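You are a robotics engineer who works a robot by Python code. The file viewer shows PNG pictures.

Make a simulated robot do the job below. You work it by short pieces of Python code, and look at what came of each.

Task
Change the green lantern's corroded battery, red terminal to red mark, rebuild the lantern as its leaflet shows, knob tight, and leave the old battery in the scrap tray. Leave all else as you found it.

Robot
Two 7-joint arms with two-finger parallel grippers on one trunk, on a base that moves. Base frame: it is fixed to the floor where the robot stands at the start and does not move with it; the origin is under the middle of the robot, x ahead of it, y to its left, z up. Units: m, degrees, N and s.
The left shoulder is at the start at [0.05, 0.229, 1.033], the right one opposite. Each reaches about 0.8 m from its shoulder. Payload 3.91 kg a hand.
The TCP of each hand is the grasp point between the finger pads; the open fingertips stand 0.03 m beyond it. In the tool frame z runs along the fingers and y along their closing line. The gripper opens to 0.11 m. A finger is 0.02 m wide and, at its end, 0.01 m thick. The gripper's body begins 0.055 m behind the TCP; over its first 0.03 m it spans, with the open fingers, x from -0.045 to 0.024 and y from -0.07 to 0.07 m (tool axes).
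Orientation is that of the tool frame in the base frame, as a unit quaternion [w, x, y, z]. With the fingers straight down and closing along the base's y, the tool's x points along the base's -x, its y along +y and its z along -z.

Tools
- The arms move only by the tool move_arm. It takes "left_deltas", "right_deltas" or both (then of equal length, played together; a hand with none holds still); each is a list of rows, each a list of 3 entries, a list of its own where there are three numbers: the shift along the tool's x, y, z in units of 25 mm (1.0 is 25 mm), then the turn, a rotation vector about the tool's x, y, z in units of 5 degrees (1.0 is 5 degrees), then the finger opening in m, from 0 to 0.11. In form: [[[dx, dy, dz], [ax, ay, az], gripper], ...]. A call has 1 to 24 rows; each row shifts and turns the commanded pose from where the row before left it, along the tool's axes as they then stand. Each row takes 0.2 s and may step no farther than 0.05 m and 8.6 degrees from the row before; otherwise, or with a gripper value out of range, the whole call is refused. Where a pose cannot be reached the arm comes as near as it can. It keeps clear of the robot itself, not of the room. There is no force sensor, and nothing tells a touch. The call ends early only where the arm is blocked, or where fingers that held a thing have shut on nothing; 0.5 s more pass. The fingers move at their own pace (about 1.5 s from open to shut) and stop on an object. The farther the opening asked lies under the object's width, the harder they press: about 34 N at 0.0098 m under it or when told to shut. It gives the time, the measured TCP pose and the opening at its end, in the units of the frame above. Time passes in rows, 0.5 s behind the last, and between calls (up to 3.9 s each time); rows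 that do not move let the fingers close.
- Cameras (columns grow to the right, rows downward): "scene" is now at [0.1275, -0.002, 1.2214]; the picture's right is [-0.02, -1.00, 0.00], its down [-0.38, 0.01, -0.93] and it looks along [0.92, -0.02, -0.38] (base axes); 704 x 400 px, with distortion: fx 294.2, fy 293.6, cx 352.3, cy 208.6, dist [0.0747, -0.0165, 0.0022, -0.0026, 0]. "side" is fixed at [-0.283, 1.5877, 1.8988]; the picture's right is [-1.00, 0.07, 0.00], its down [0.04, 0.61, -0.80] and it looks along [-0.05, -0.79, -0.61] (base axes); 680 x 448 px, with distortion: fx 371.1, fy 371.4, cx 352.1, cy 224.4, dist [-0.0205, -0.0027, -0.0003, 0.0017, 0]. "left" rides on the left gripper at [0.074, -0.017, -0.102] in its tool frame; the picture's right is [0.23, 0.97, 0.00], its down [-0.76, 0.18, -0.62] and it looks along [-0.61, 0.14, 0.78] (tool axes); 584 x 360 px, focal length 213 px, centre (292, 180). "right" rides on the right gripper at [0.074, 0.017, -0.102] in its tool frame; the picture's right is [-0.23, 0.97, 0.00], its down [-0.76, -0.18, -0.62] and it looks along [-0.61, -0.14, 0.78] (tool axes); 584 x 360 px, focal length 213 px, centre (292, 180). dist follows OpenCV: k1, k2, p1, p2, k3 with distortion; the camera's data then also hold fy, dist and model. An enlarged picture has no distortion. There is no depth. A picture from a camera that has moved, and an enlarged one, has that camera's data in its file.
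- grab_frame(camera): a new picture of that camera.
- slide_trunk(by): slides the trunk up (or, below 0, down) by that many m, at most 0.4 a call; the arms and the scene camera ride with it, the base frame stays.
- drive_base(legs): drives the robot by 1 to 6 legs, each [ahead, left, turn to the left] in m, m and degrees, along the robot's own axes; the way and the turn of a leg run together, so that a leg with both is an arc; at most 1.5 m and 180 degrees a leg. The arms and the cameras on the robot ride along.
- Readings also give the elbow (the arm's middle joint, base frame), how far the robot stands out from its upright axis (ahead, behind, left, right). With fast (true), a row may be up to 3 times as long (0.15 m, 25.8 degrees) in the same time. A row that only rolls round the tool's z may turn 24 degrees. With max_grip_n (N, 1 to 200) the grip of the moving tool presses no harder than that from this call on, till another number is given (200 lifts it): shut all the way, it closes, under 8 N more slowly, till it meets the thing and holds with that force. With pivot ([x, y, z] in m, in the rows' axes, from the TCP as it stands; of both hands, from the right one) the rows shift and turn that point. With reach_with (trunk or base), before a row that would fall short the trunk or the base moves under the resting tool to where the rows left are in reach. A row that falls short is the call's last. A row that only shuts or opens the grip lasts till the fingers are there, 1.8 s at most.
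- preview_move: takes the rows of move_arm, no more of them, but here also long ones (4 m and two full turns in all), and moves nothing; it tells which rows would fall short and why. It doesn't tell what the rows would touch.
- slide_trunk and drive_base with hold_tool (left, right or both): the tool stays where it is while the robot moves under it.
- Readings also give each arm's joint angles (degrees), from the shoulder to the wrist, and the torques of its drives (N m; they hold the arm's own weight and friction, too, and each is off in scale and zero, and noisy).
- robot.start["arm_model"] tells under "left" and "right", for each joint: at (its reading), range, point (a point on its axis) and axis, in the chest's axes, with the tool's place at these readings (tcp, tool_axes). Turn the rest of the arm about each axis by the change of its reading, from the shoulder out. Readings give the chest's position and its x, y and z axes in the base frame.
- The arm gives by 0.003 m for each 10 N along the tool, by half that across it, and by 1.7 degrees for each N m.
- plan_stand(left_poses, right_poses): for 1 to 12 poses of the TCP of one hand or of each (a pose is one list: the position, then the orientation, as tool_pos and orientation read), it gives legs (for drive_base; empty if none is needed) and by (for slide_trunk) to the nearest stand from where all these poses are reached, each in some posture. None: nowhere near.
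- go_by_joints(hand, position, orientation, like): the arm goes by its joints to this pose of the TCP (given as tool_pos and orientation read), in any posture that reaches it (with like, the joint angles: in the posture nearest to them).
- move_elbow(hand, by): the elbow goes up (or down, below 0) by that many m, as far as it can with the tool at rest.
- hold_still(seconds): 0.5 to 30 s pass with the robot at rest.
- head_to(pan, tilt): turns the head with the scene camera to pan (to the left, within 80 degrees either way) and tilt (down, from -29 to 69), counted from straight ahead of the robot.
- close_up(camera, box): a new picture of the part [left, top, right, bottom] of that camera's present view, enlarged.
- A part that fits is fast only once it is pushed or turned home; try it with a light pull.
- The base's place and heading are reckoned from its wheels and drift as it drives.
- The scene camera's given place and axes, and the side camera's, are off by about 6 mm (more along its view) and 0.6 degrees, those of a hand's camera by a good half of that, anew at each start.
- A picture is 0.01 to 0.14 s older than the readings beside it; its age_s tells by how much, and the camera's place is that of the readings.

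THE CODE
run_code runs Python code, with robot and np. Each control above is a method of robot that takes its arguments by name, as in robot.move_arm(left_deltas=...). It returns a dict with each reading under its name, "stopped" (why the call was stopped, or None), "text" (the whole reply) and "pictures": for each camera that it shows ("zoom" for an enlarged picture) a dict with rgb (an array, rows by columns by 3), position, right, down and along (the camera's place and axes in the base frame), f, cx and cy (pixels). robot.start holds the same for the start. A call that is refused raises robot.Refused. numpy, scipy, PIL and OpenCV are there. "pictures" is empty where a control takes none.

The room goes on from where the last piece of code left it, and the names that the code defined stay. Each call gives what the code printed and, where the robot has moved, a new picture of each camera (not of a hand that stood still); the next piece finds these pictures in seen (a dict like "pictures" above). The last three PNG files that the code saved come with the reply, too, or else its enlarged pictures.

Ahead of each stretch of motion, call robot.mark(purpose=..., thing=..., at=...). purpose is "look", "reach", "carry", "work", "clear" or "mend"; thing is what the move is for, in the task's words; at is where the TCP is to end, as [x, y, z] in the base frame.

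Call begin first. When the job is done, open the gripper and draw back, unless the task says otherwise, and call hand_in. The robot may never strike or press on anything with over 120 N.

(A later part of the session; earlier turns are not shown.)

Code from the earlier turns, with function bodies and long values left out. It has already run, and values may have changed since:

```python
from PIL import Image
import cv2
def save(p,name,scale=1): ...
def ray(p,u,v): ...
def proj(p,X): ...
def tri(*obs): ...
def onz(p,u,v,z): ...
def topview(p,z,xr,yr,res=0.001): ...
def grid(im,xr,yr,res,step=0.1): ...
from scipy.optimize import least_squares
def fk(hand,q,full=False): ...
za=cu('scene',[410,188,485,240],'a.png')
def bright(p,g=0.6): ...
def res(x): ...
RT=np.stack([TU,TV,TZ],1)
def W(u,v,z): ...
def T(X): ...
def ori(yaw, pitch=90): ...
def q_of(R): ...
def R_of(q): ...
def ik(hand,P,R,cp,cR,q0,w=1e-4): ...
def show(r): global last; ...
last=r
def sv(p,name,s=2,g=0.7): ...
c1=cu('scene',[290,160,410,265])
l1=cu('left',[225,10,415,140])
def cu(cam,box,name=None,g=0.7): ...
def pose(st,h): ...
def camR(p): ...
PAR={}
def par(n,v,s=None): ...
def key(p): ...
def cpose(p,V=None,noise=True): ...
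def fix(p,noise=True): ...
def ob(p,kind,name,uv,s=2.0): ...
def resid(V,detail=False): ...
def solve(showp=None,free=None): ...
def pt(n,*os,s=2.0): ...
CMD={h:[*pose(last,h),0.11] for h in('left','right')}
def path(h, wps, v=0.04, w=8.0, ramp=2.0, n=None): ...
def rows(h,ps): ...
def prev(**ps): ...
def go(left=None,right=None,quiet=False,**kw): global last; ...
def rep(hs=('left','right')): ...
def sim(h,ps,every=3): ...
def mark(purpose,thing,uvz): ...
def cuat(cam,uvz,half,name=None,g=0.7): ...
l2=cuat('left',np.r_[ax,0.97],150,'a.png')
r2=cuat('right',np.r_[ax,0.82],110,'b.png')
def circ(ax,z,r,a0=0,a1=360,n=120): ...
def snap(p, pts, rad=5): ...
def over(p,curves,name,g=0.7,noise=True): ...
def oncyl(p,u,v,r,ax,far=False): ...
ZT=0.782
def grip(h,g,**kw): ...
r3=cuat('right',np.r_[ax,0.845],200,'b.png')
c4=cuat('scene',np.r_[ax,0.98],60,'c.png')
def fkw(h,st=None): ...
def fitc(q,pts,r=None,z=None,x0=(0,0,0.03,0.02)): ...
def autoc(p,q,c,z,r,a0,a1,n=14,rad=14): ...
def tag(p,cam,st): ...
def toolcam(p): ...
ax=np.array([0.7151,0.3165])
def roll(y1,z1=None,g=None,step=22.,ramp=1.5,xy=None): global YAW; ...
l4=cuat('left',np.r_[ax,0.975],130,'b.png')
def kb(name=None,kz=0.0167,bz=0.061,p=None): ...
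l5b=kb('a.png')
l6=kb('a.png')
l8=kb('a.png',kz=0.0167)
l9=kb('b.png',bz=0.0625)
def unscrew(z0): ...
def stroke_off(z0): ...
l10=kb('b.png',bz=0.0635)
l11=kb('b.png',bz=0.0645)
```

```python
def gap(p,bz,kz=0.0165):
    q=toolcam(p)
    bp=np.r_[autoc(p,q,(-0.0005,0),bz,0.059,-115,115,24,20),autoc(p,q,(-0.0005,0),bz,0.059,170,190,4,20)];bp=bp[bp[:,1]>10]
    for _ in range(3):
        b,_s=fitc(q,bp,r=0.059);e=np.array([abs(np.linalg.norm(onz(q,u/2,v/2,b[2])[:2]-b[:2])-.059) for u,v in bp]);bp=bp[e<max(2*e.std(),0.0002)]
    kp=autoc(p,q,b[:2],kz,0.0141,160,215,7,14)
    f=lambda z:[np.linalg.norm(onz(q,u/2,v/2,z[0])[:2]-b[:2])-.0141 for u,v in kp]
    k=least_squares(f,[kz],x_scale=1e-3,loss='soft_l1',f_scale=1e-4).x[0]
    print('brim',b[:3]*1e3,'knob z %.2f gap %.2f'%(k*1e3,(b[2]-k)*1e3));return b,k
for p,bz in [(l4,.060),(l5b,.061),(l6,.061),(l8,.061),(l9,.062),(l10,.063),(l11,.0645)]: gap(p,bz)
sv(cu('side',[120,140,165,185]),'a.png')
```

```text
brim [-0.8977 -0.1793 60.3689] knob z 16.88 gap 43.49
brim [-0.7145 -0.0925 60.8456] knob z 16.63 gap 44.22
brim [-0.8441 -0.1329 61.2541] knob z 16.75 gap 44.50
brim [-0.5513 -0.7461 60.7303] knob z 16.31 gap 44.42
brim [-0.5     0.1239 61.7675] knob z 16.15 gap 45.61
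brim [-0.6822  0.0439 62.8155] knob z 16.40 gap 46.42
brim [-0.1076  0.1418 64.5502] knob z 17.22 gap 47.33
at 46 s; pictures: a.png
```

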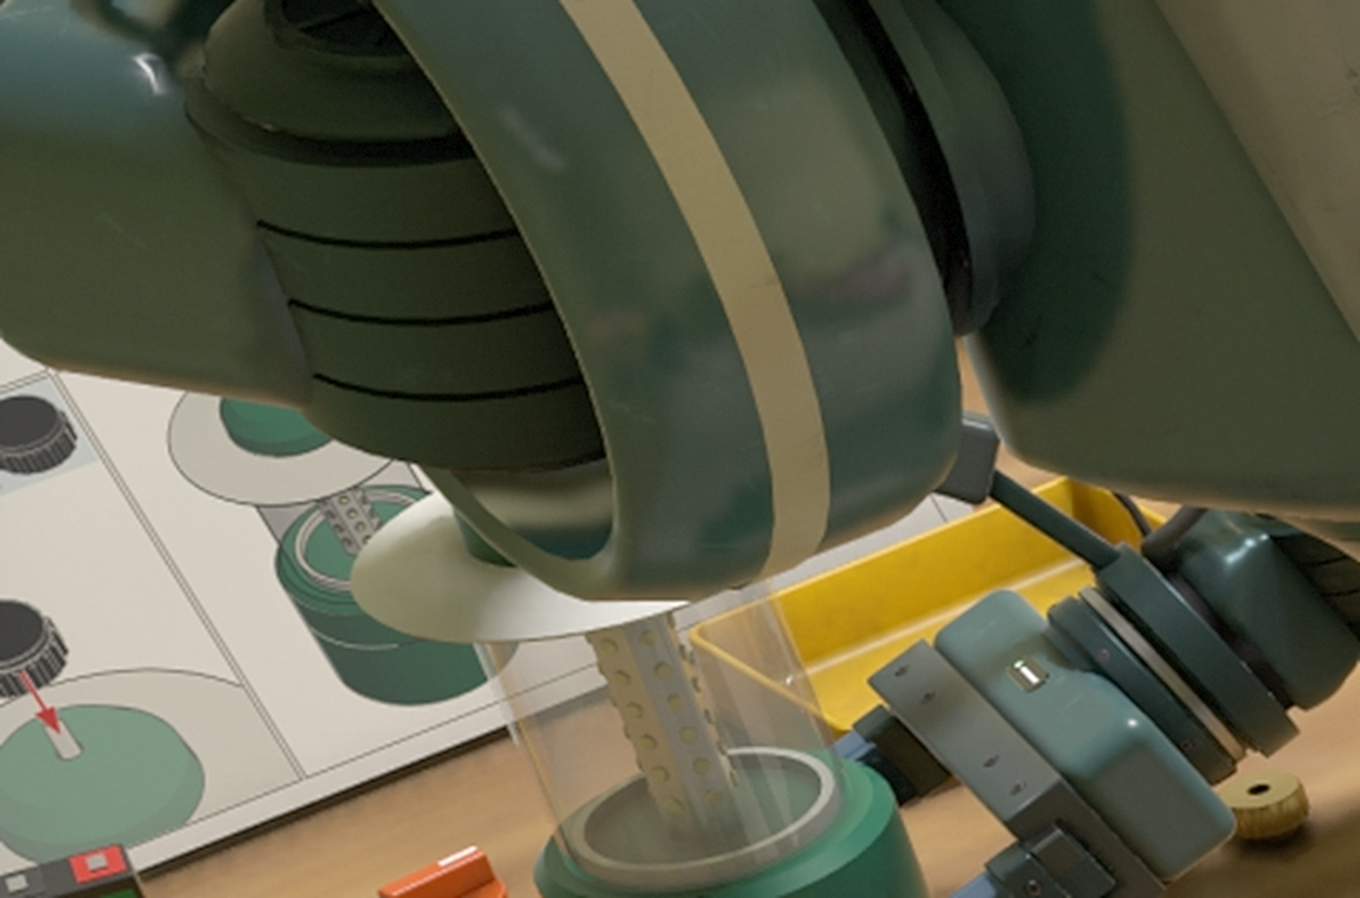

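```python
g0=0.04733;z0=1.0090;NS=4
for i in range(3):
    z0+=0.0009 if i else 0.0005
    stroke_off(z0);NS+=1
    p=cu('left',[172,38,412,186],'b.png');b,k=gap(p,g0+0.0175)
    print(NS,'rise',(b[2]-k-g0)*1e3)
    free=(b[2]-k-g0)>0.0016 or last['left_joint torques'][0]+last['left_joint torques'][2]<23
    g0=b[2]-k
    if free: break
rep(['right'])
```

```text
t 50.6 left uvz [0.7152 0.3168 1.0104] err mm [0.1 0.3 0.9] deg [ 0.13  0.1  -0.28] open 0.0388 
    q [92.7, 32.5, -95.6, 101.5, -88.6, 85.6, -166.2] tau [14.04, 0.06, 6.64, -0.61, -0.09, -0.02, 0.02]
t 54.9 left uvz [0.7156 0.317  1.0112] err mm [ 0.5  0.5 -1.6] deg [-0.04 -0.11  0.26] open 0.0278 
    q [96.9, 32.1, -100.5, 101.8, -85.8, 82.1, 166.5] tau [14.6, -0.85, 6.66, -1.41, -0.1, -0.24, 0.06]
brim [-0.1523 -0.5778 65.9452] knob z 16.20 gap 49.75
5 rise 2.416611587896883
t 54.9 right uvz [0.7114 0.3    0.8137] err mm [-0.9 -0.2 -0.5] deg [0.   0.33 0.24] open 0.0911 
    q [37.5, 17.8, -72.7, 72.0, -59.3, 26.9, -86.4] tau [11.98, -2.87, 3.41, 5.98, 0.34, 0.3, -0.11]
at 55 s; pictures: scene, side, b.png
```

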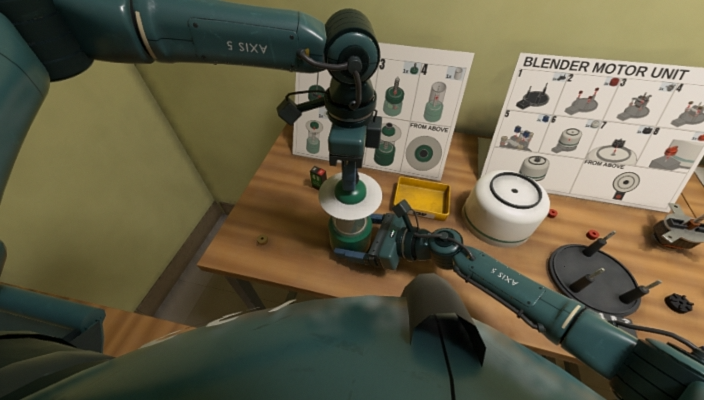

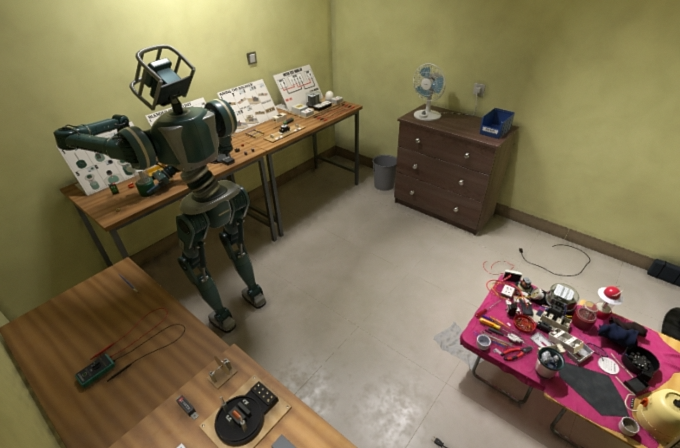

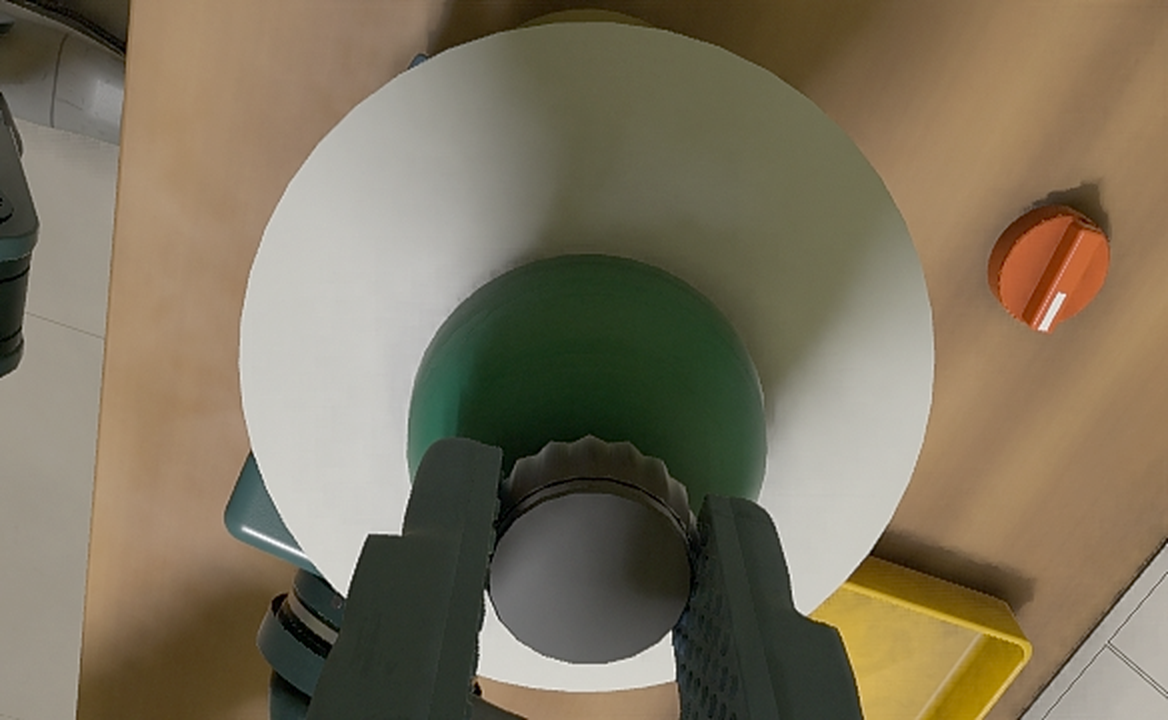

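```python
cs_=cu('scene',[170,130,460,295])
PK={'knob':(0.765,0.455,0.016),'hood':(0.862,0.543,0.059),'globe':(0.742,0.558,0.037),'deck':(0.648,0.428,0.046)}
over(cs_,[circ(v[:2],ZT,v[2]) for v in PK.values()],'a.png')
xr=(0.54,1.02);yr=(0.0,0.68);res=0.0006
us=np.arange(xr[1],xr[0],-res);vs=np.arange(yr[1],yr[0],-res);U_,V_=np.meshgrid(us,vs,indexing='ij')
uv=proj(fix(cs_),np.c_[U_.ravel(),V_.ravel(),np.full(U_.size,ZT)]@RT.T).reshape(U_.shape+(2,)).astype(np.float32)
Image.fromarray(grid(cv2.remap(bright(cs_,.7),uv[...,0],uv[...,1],cv2.INTER_CUBIC),xr,yr,res,0.05)).save('b.png')
# knob's underside from the first pictures, bench height from the new battery's foot
print('knurl bottom',oncyl(l2,600,297,0.0157,PAR['ax']),oncyl(c1,705,220,0.0155,PAR['ax']))
print('batt foot',T(tri((fix(r2),965/2,73/2),(fix(l1),666/2,572/2),(fix(r3),909/2,166/2),(fix(l2),958/2,261/2))[0]),T(tri((fix(r2),1050/2,57/2),(fix(l1),638/2,607/2),(fix(r3),974/2,155/2),(fix(l2),961/2,305/2))[0]))
sv(cu('scene',[330,125,372,168]),'c.png')
```

```text
knurl bottom [-0.0105  0.0116  0.9771] [-0.0151 -0.0036  0.9771]
batt foot [0.8438 0.4206 0.7804] [0.8632 0.4133 0.7809]
at 55 s; pictures: a.png, b.png, c.png
```

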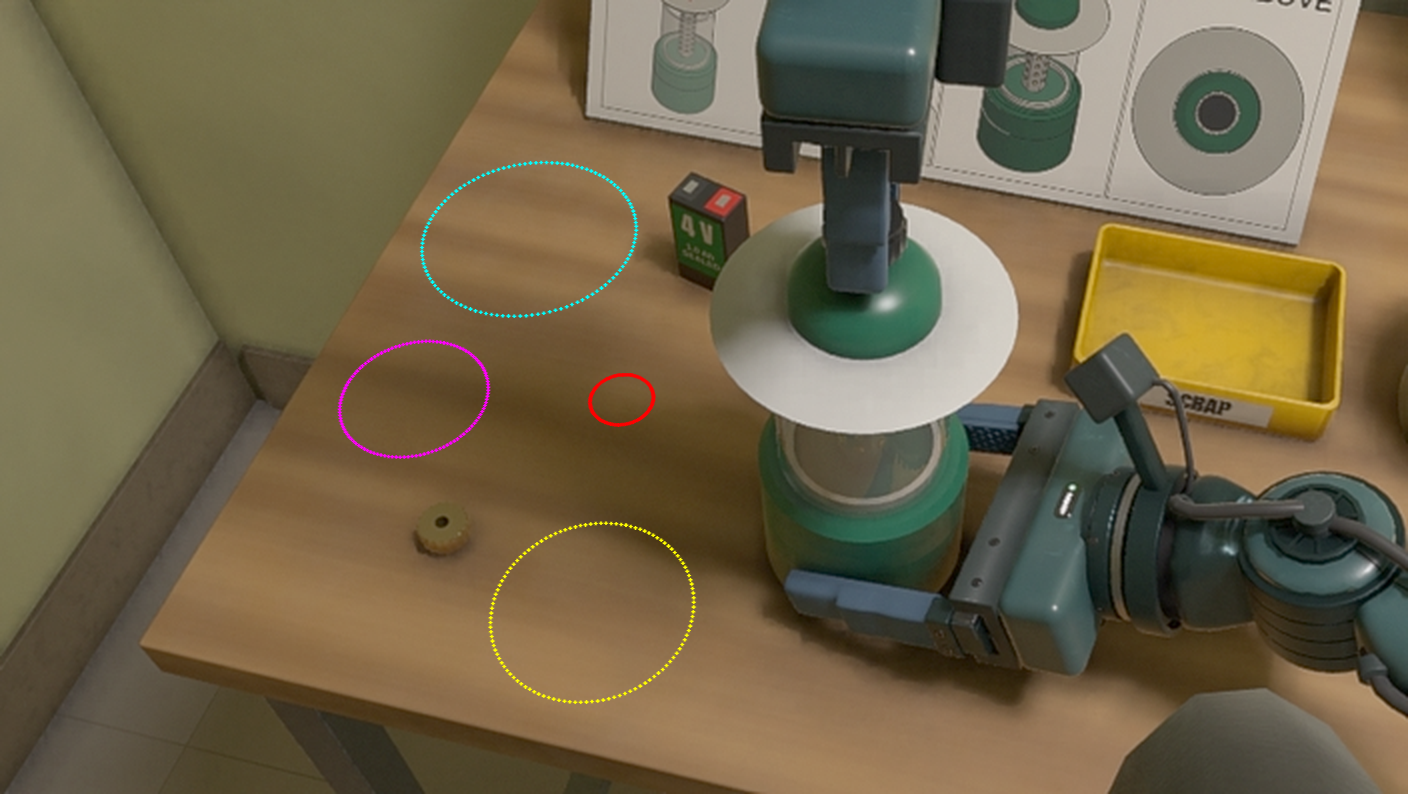

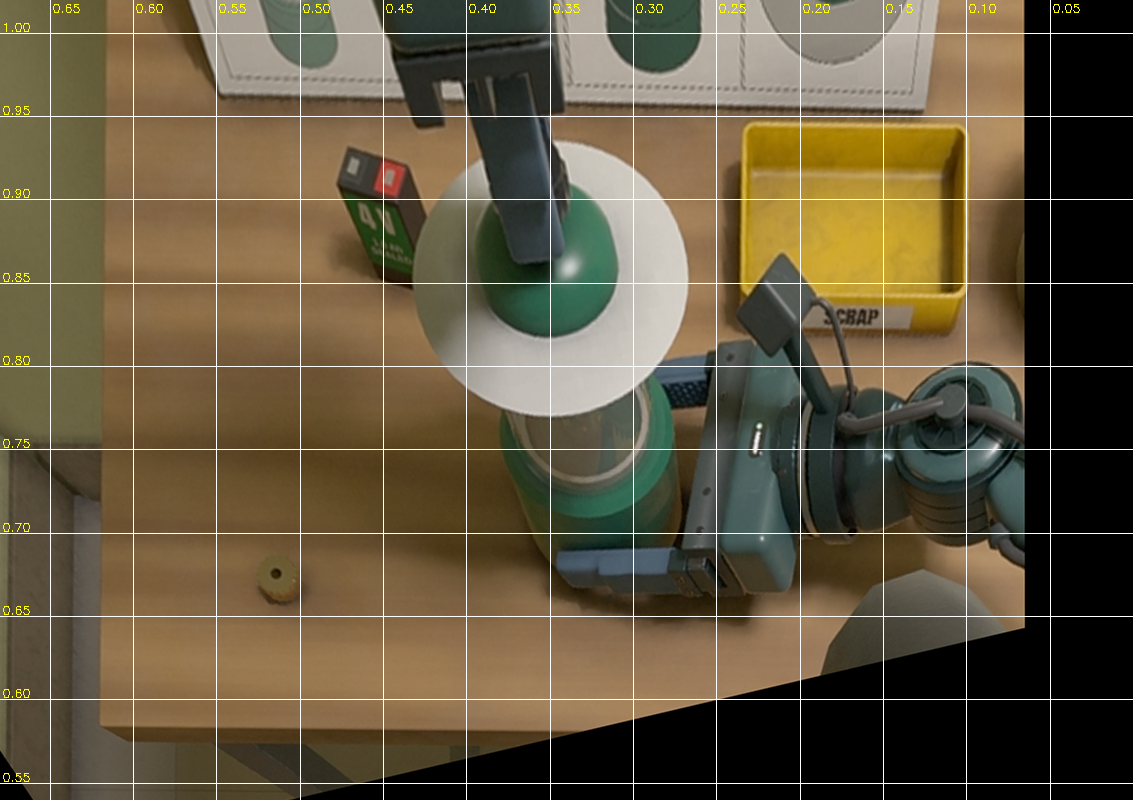

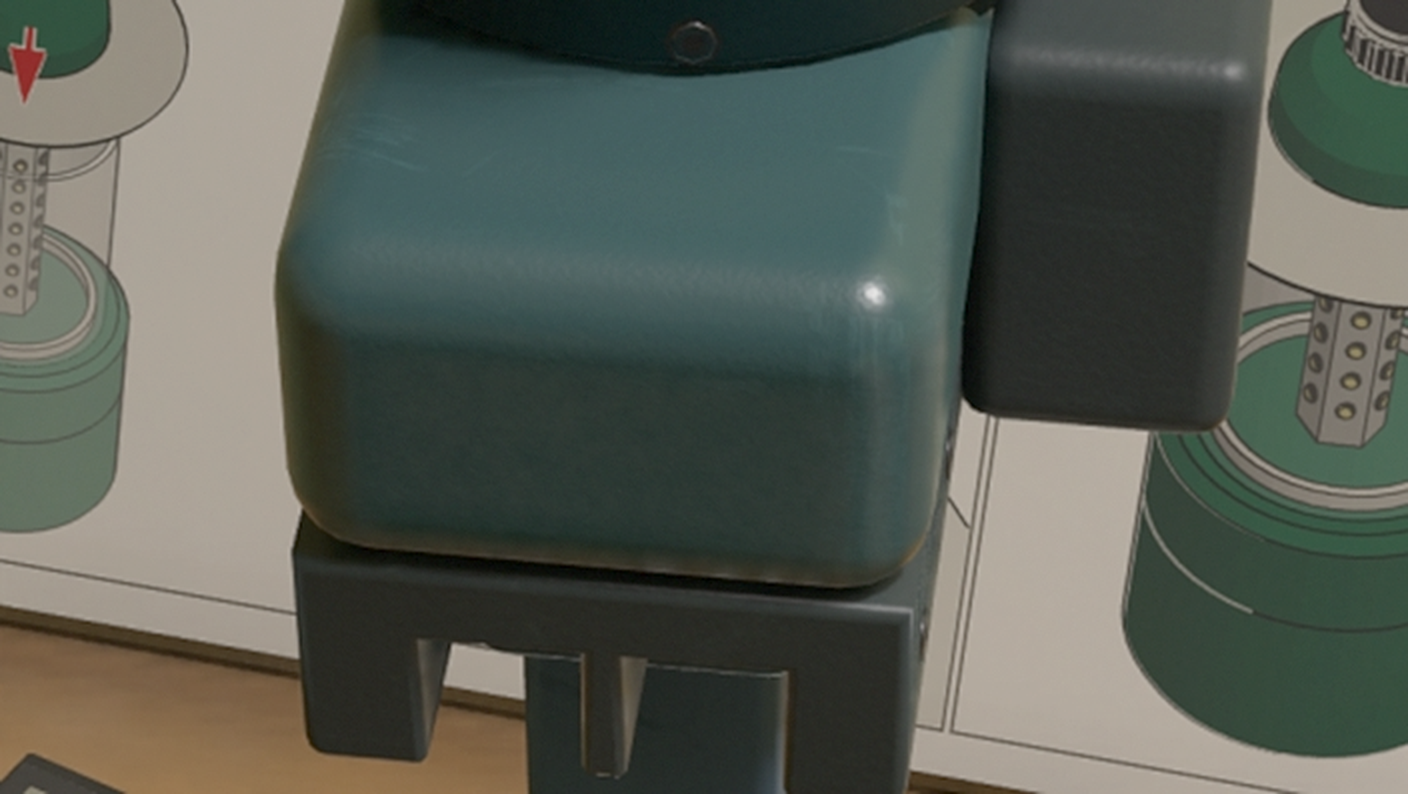

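```python
ZT=0.781
K=np.array(PK['knob'][:2]);R90=ori(90)
mark('carry','knob',np.r_[K,ZT+0.032])
pl=path('left',[(np.r_[ax,1.040],None,None,0.014,0.015),(np.r_[K,1.025],R90,None,0.08),(np.r_[K,0.826],)])
go(left=pl)
c7=cuat('scene',np.r_[ax,0.97],50,'a.png')
s7=cu('side',[108,180,140,212],'b.png')
l12=cuat('left',np.r_[K,0.80],110,'c.png')
```

```text
t 58.0 left uvz [0.7655 0.4574 0.8259] err mm [ 0.5  2.4 -0.1] deg [-0.15 -0.06  0.05] open 0.0278 
    q [77.6, 41.4, -107.8, 82.2, -96.6, 63.1, 135.3] tau [13.87, 1.19, 5.58, -0.4, 0.02, -0.02, 0.0]
at 58 s; pictures: scene, left, side, a.png, b.png, c.png
```

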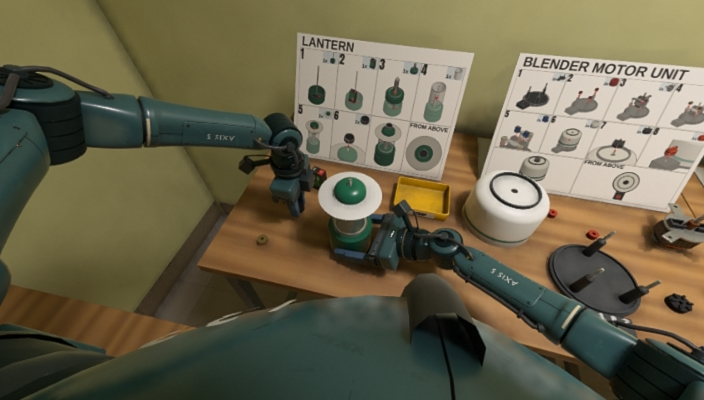

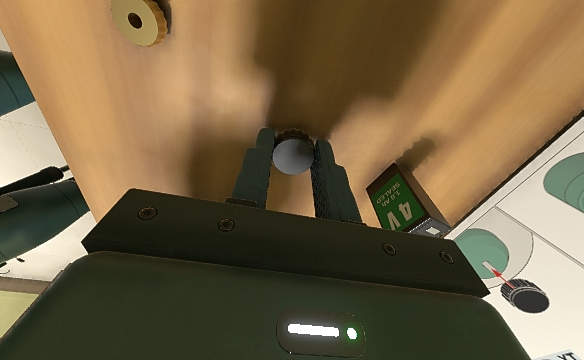

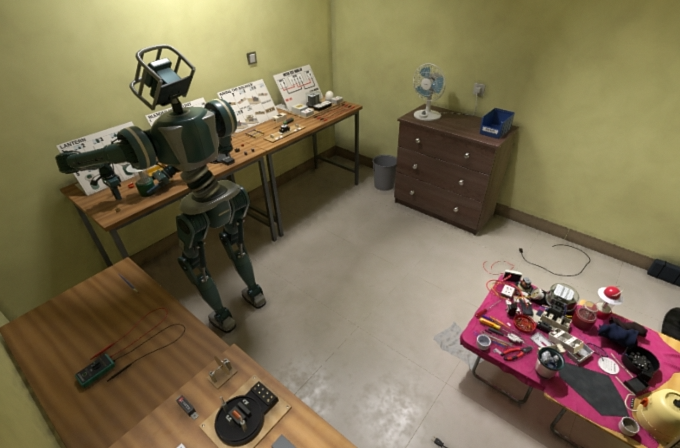

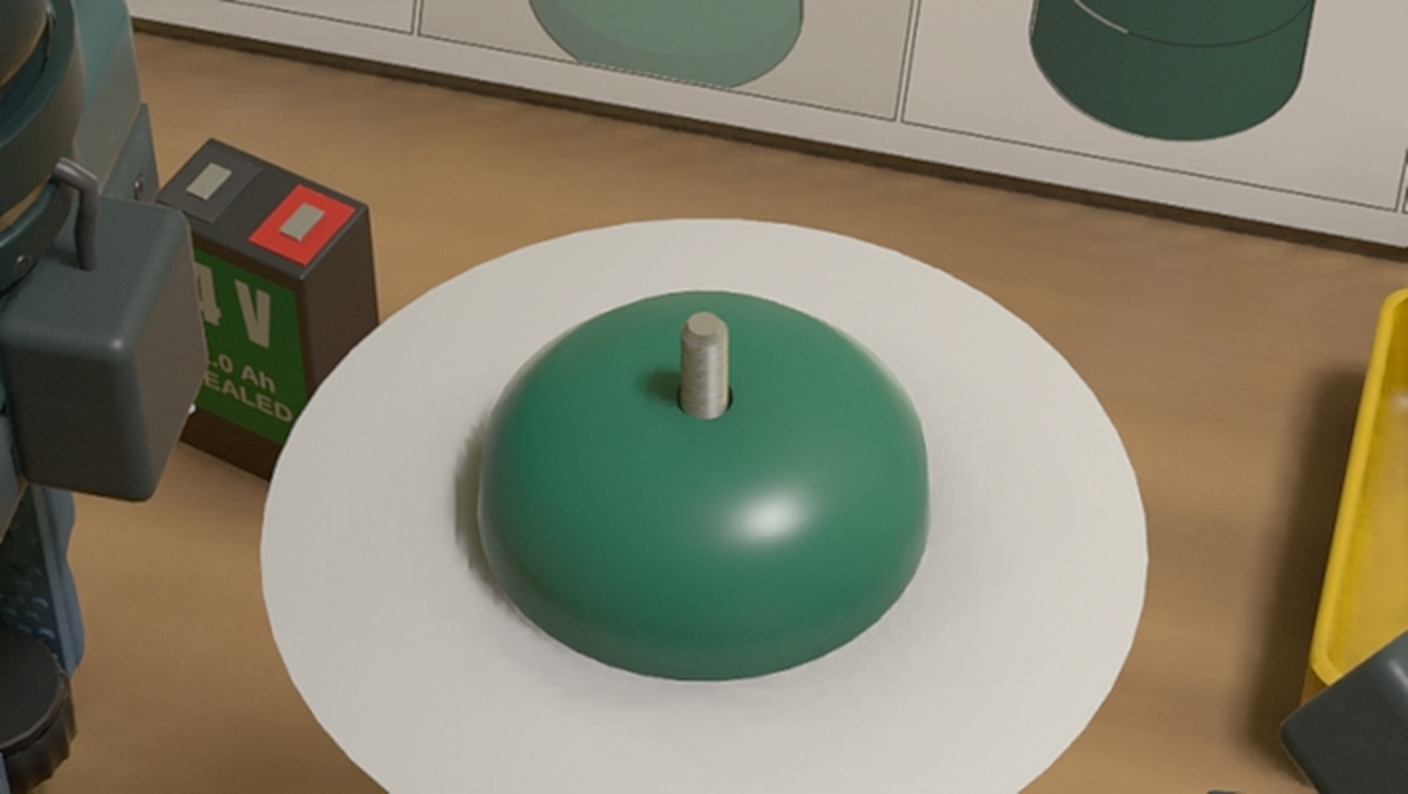

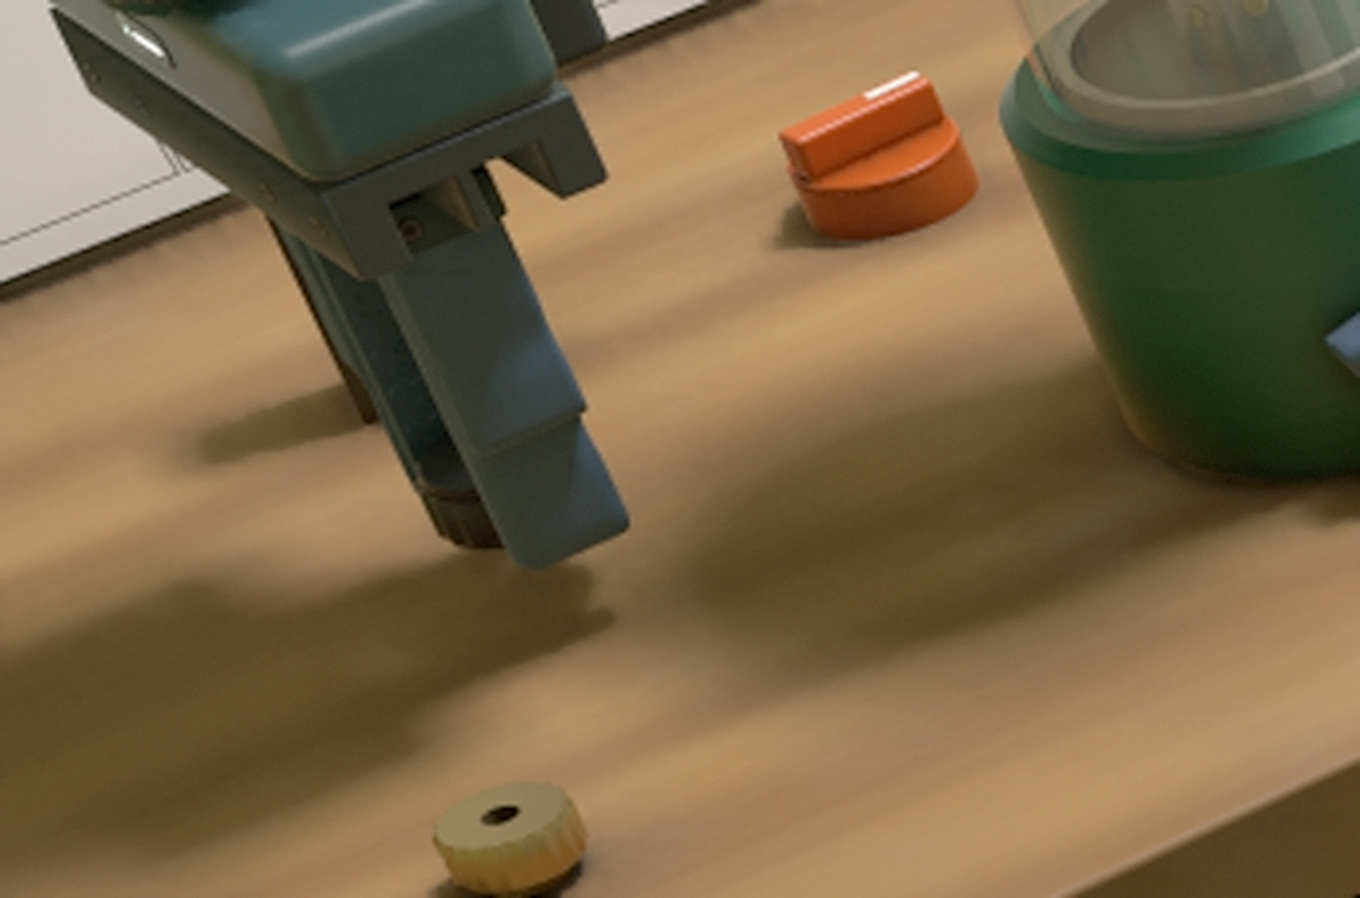

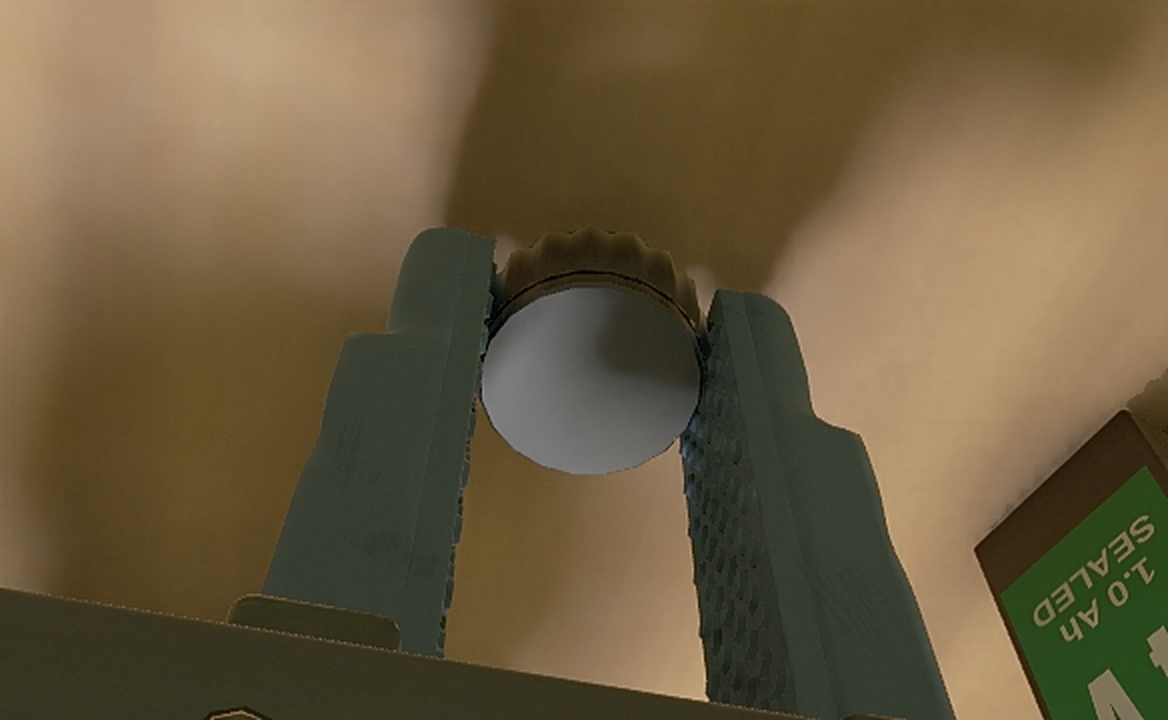

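```python
def onax(p,u,v,ax):
    o,d=ray(fix(p),u/2,v/2);o=T(o)-np.r_[ax,0];d=T(d);t=-(o[:2]@d[:2])/(d[:2]@d[:2]);return o+t*d
def benchcam(p):
    q=fix(p);q.update(position=T(q['position']),right=T(q['right']),down=T(q['down']),along=T(q['along']));return q
q=benchcam(c7);bp=autoc(c7,q,ax,0.9456,0.059,-105,130,20,14);print('brim',fitc(q,bp,z=0.9456))
axh=fitc(q,bp,z=0.9456)[0][:2]
print('rod tip',onax(c7,703.5,325,axh),'hole',onax(c7,705.5,399,axh))
l13=cu('left',[80,0,210,80],'a.png');l14=cu('left',[340,150,490,243],'b.png')
r6=cu('right',[340,0,500,115],'c.png')
```

```text
brim (array([0.7149, 0.3166, 0.9456, 0.0591]), np.float64(5e-05))
rod tip [-0.      0.      0.9855] hole [ 0.     -0.0002  0.9718]
at 58 s; pictures: a.png, b.png, c.png
```

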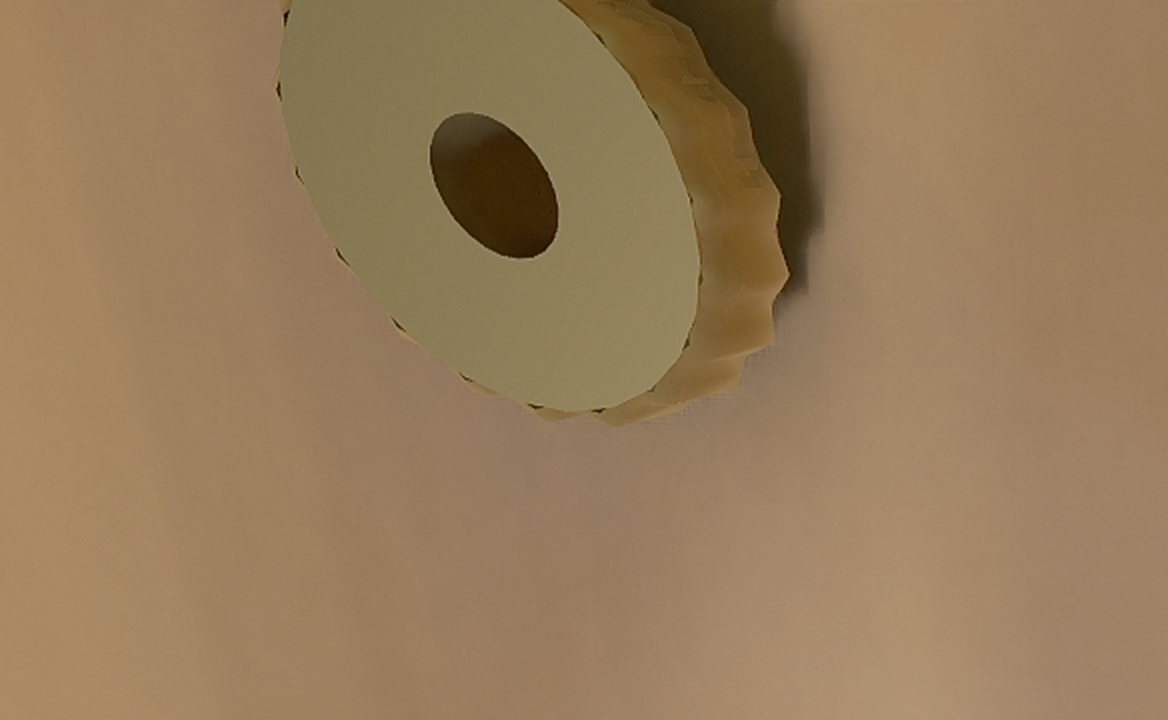

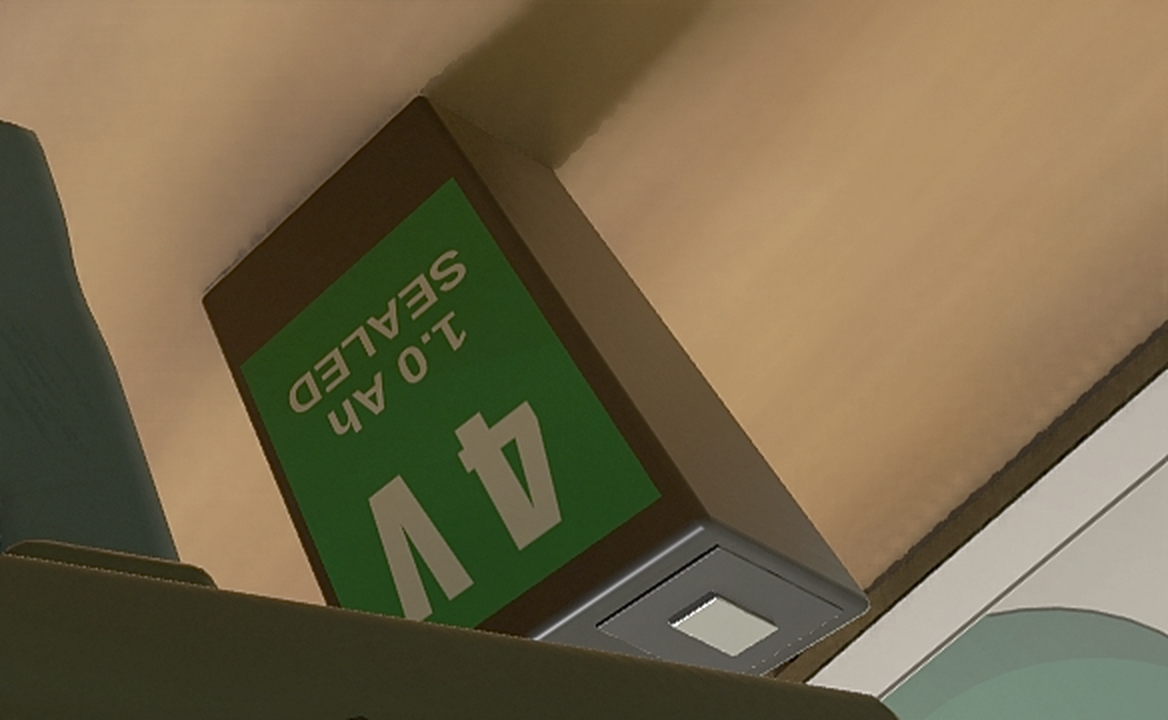

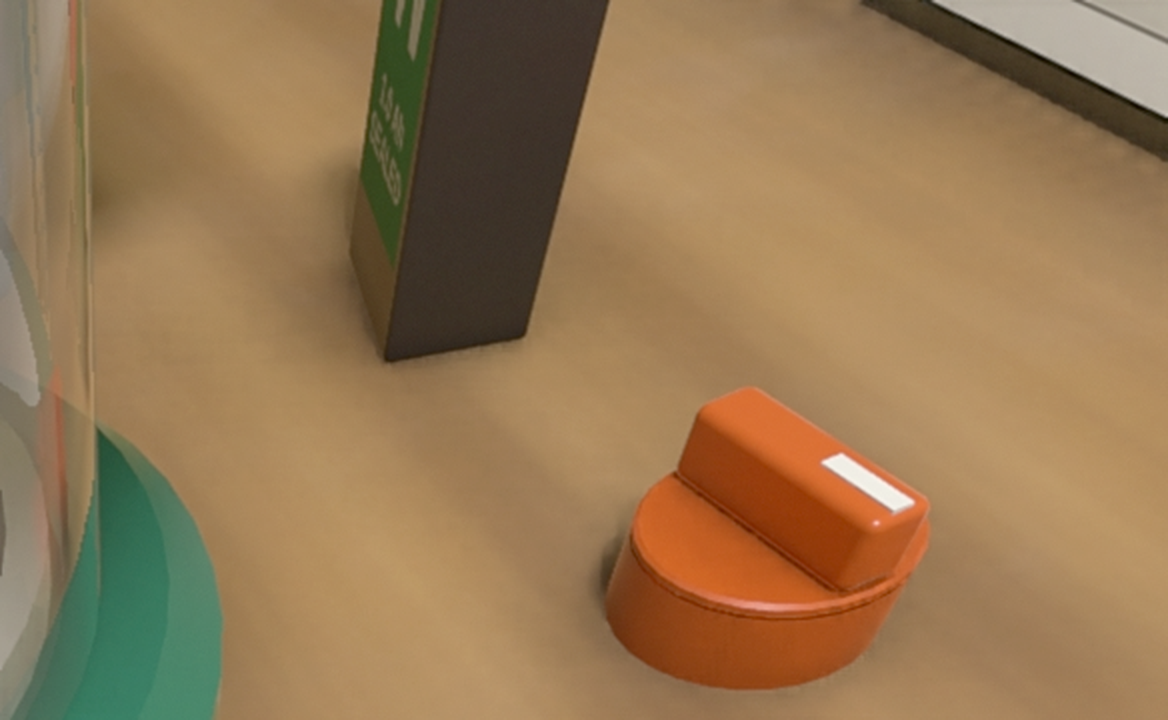

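```python
def boxpt(b,d,s):
    c,s_=np.cos(b[2]),np.sin(b[2]);x,y=s[0]*d[0],s[1]*d[1]
    return np.array([b[0]+c*x-s_*y,b[1]+s_*x+c*y,b[3]+s[2]*d[2]])
_resid0=resid
class VD(dict):
    def __missing__(s,k): return boxpt(s[k[0]],s['bdim'],k[1:])
def resid(V,detail=False): return _resid0(VD(V),detail)
par('nb',[0.8585,0.433,-0.3,0.781]);par('bdim',[0.011,0.0175,0.06])
for p,os_ in [(l14,[(-1,1,0,421,94),(-1,-1,0,201,299),(1,1,0,555,168),(-1,1,1,706,521),(1,1,1,873,606)]),(r6,[(-1,-1,0,386,363),(1,-1,0,526,337),(-1,1,0,349,253)]),(c7,[(1,1,1,211,137),(1,-1,1,369,204),(-1,-1,1,303,280)]),(l2,[(-1,-1,1,1014,308),(1,-1,1,1017,359),(1,1,1,1112,328),(-1,1,1,1112,277),(-1,1,0,1041,229),(-1,-1,0,958,261)]),(c4,[(-1,1,1,233,280),(-1,1,0,261,473)])]:
    for o in os_: ob(p,'p',('nb',)+o[:3],o[3:],3)
pt('nut1',(l13,495,187),s=4);pt('bblk',(l14,725,627),(c7,209,183),s=3);pt('bred',(c7,302,223));pt('orange',(r6,868,483),s=3)
solve(['cam_scene','cam_left','cam_right','nb','bdim','ax','ax2','brim','ktop','nut1',key(l14)])
Image.new('RGB',(8,8)).save('a.png')
q=benchcam(c7)
# dome profile from the silhouettes in the first pictures
for p,pts,c in [(za,[(510,375),(514,345),(526,302),(556,270),(590,245),(912,420),(915,352),(890,310),(850,268)],None)]:
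    for u,v in pts:
        o,d=ray(p,u/2,v/2);o=o-np.array([0.7377,-0.2299,0]);t=-(o[:2]@d[:2])/(d[:2]@d[:2]);X=o+t*d;print(round(np.hypot(*X[:2]),4),round(X[2]-0.9577,4))
```

```text
rms 0.47
n_left_6.8 f ('left', -1, 1) [-0.7  2.8]
cam_scene [ 0.002  -0.     -0.0074 -0.0009 -0.0011 -0.0081] +- [0.0008 0.0009 0.0009 0.0018 0.0016 0.0019]
cam_left [-0.0008  0.0009 -0.0008  0.0006 -0.0014 -0.0012] +- [0.0002 0.0003 0.0004 0.0017 0.0013 0.0012]
cam_right [ 0.0017  0.0013 -0.0068  0.0025  0.002   0.0014] +- [0.0002 0.0003 0.0005 0.0018 0.0014 0.0012]
nut1 [0.6695 0.5083 0.7936] +- [0.0004 0.0004 0.0007]
ax [0.7152 0.3166] +- [0.0002 0.0002]
brim [0.9457 0.0591] +- [0.0005 0.0001]
ktop [0.9896 0.0141] +- [0.0005 0.0001]
ax2 [0.7149 0.3164] +- [0.0003 0.0003]
nb [ 0.8584  0.4336 -0.2939  0.78  ] +- [0.0005 0.0004 0.0074 0.0006]
bdim [0.0106 0.0172 0.0612] +- [0.0001 0.0002 0.0003]
n_left_58.0 [ 0.0002  0.0002 -0.0002 -0.0008  0.0005  0.0004] +- [0.0003 0.0004 0.0003 0.0016 0.0015 0.0016]
0.0284 -0.0018
0.0283 0.0031
0.0273 0.0102
0.0236 0.0158
0.0192 0.0202
0.0289 -0.0009
0.0279 0.0098
0.0237 0.0157
0.0174 0.0213
at 58 s; pictures: a.png
```

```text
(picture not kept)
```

```python
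ZT=0.780;ax=np.array([0.7150,0.3165])
go(left=path('left',[(np.r_[K,0.8140],)],v=0.008))
mark('clear','knob',np.r_[K,0.85])
grip('left',0.042)
lk=cu('left',[172,38,412,186],'a.png')
mark('reach','hood',np.r_[ax,0.9838])
pl=path('left',[(np.r_[K,1.025],None,0.076,0.07),(np.r_[ax,1.03],None,None,0.03),(np.r_[ax,0.9838],None,None,0,0.018)])
go(left=pl)
l15=cu('left',[152,20,432,220],'b.png');q=toolcam(l15)
print(fitc(q,autoc(l15,q,(0,0),0.038,0.059,-70,70,16,24),r=0.059))
c8=cuat('scene',[0.74,0.38,0.9],90,'c.png')
```

```text
t 59.1 left uvz [0.7657 0.4555 0.8136] err mm [ 0.7  0.5 -0.4] deg [-0.15 -0.06  0.05] open 0.0278 
    q [76.1, 40.2, -107.9, 80.3, -97.0, 61.9, 135.0] tau [14.43, 0.41, 5.53, -0.27, -0.13, 0.02, 0.09]
t 59.7 left uvz [0.7651 0.4557 0.8144] err mm [0.1 0.7 0.4] deg [-0.15 -0.06  0.05] open 0.0421 
    q [76.1, 40.4, -107.9, 80.5, -97.1, 61.8, 135.0] tau [14.31, 1.07, 5.75, -0.42, 0.06, 0.06, -0.02]
t 62.9 left uvz [0.7145 0.3178 0.9823] err mm [-0.5  1.3 -1.5] deg [-0.   -0.    0.16] open 0.0762 
    q [94.0, 32.0, -102.0, 101.3, -88.5, 79.5, 160.2] tau [14.11, 0.11, 6.32, -0.52, -0.04, 0.01, 0.0]
(array([-0.0008, -0.0007,  0.0382,  0.059 ]), np.float64(0.00049))
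at 63 s; pictures: scene, left, side, a.png, b.png, c.png
```

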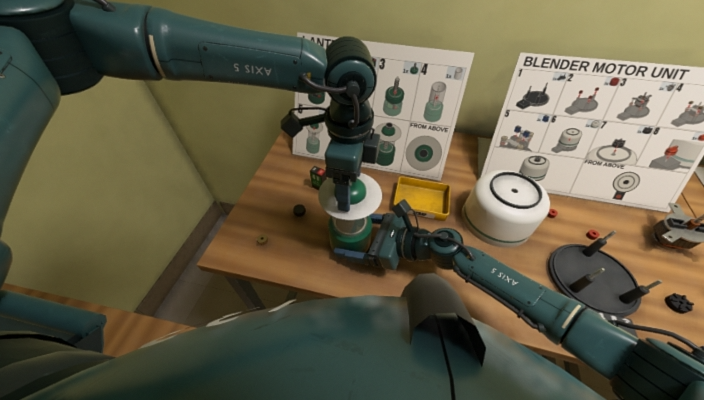

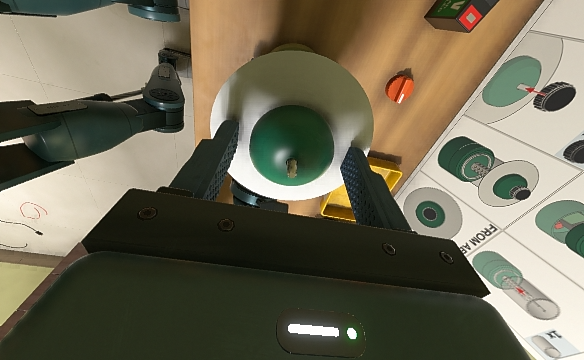

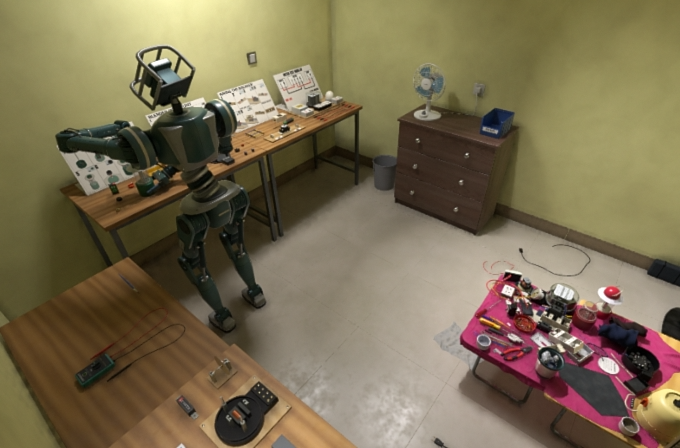

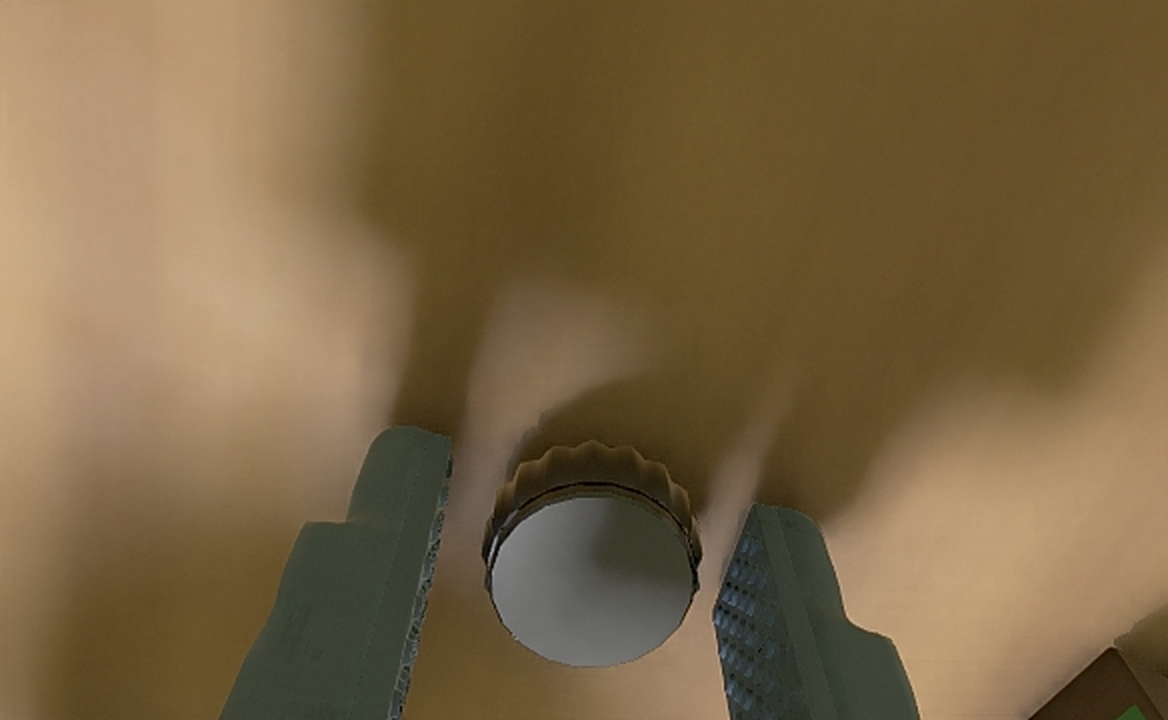

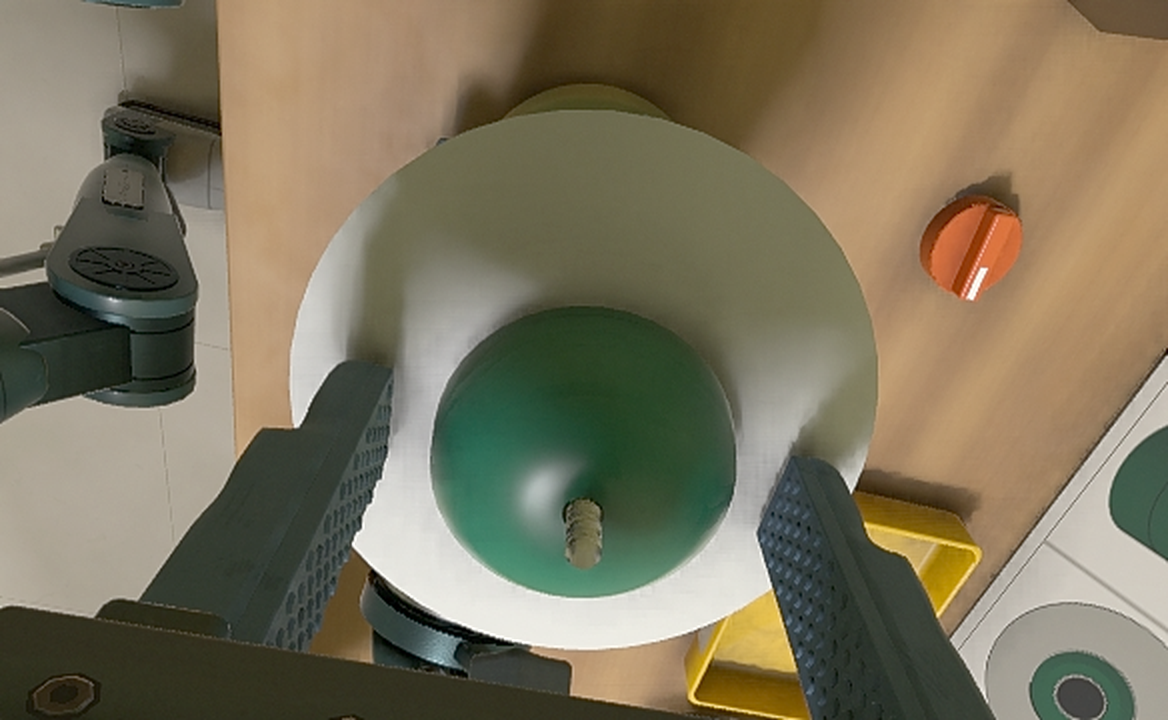

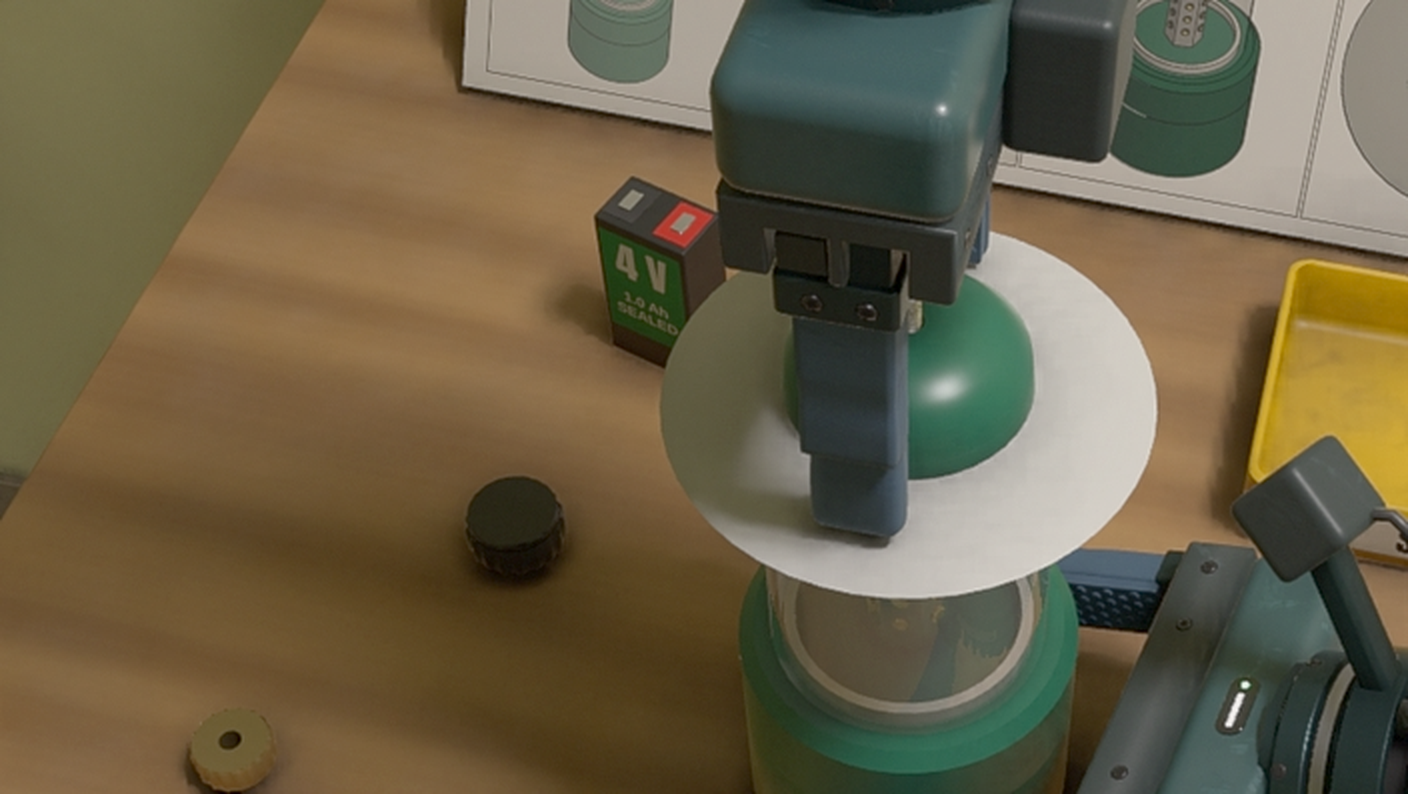

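```python
H=np.array(PK['hood'][:2])
grip('left',0.0,max_grip_n=20)
LH0=cu('left',[152,20,432,220]);q=toolcam(LH0)
print(fitc(q,autoc(LH0,q,(0,0),0.038,0.059,-70,70,16,20),r=0.059))
mark('carry','hood',np.r_[H,0.82])
go(left=path('left',[(np.r_[ax,1.043],)],v=0.016))
l16=cu('left',[152,20,432,220],'a.png');q=toolcam(l16)
print(fitc(q,autoc(l16,q,(0,0),0.038,0.059,-70,70,16,20),r=0.059))
c9=cuat('scene',np.r_[ax,0.95],90,'b.png')
s9=cu('side',[120,155,170,200],'c.png')
```

```text
t 64.3 left uvz [0.7146 0.3179 0.9821] err mm [-0.4  1.4 -1.7] deg [-0.   -0.    0.16] open 0.0562 
    q [93.9, 32.0, -102.0, 101.3, -88.4, 79.5, 160.1] tau [14.29, -0.36, 6.34, -0.89, -0.03, 0.05, 0.02]
(array([-0.0011,  0.    ,  0.0378,  0.059 ]), np.float64(0.00059))
t 66.0 left uvz [0.7144 0.3172 1.0433] err mm [-0.6  0.7  0.3] deg [-0.1   0.05  0.16] open 0.0562 
    q [100.1, 32.4, -99.1, 101.7, -82.2, 84.6, 159.7] tau [14.42, -1.0, 6.6, -1.53, 0.08, 0.16, -0.02]
(array([-0.0009, -0.0004,  0.0374,  0.059 ]), np.float64(0.00093))
at 66 s; pictures: scene, left, side, a.png, b.png, c.png
```

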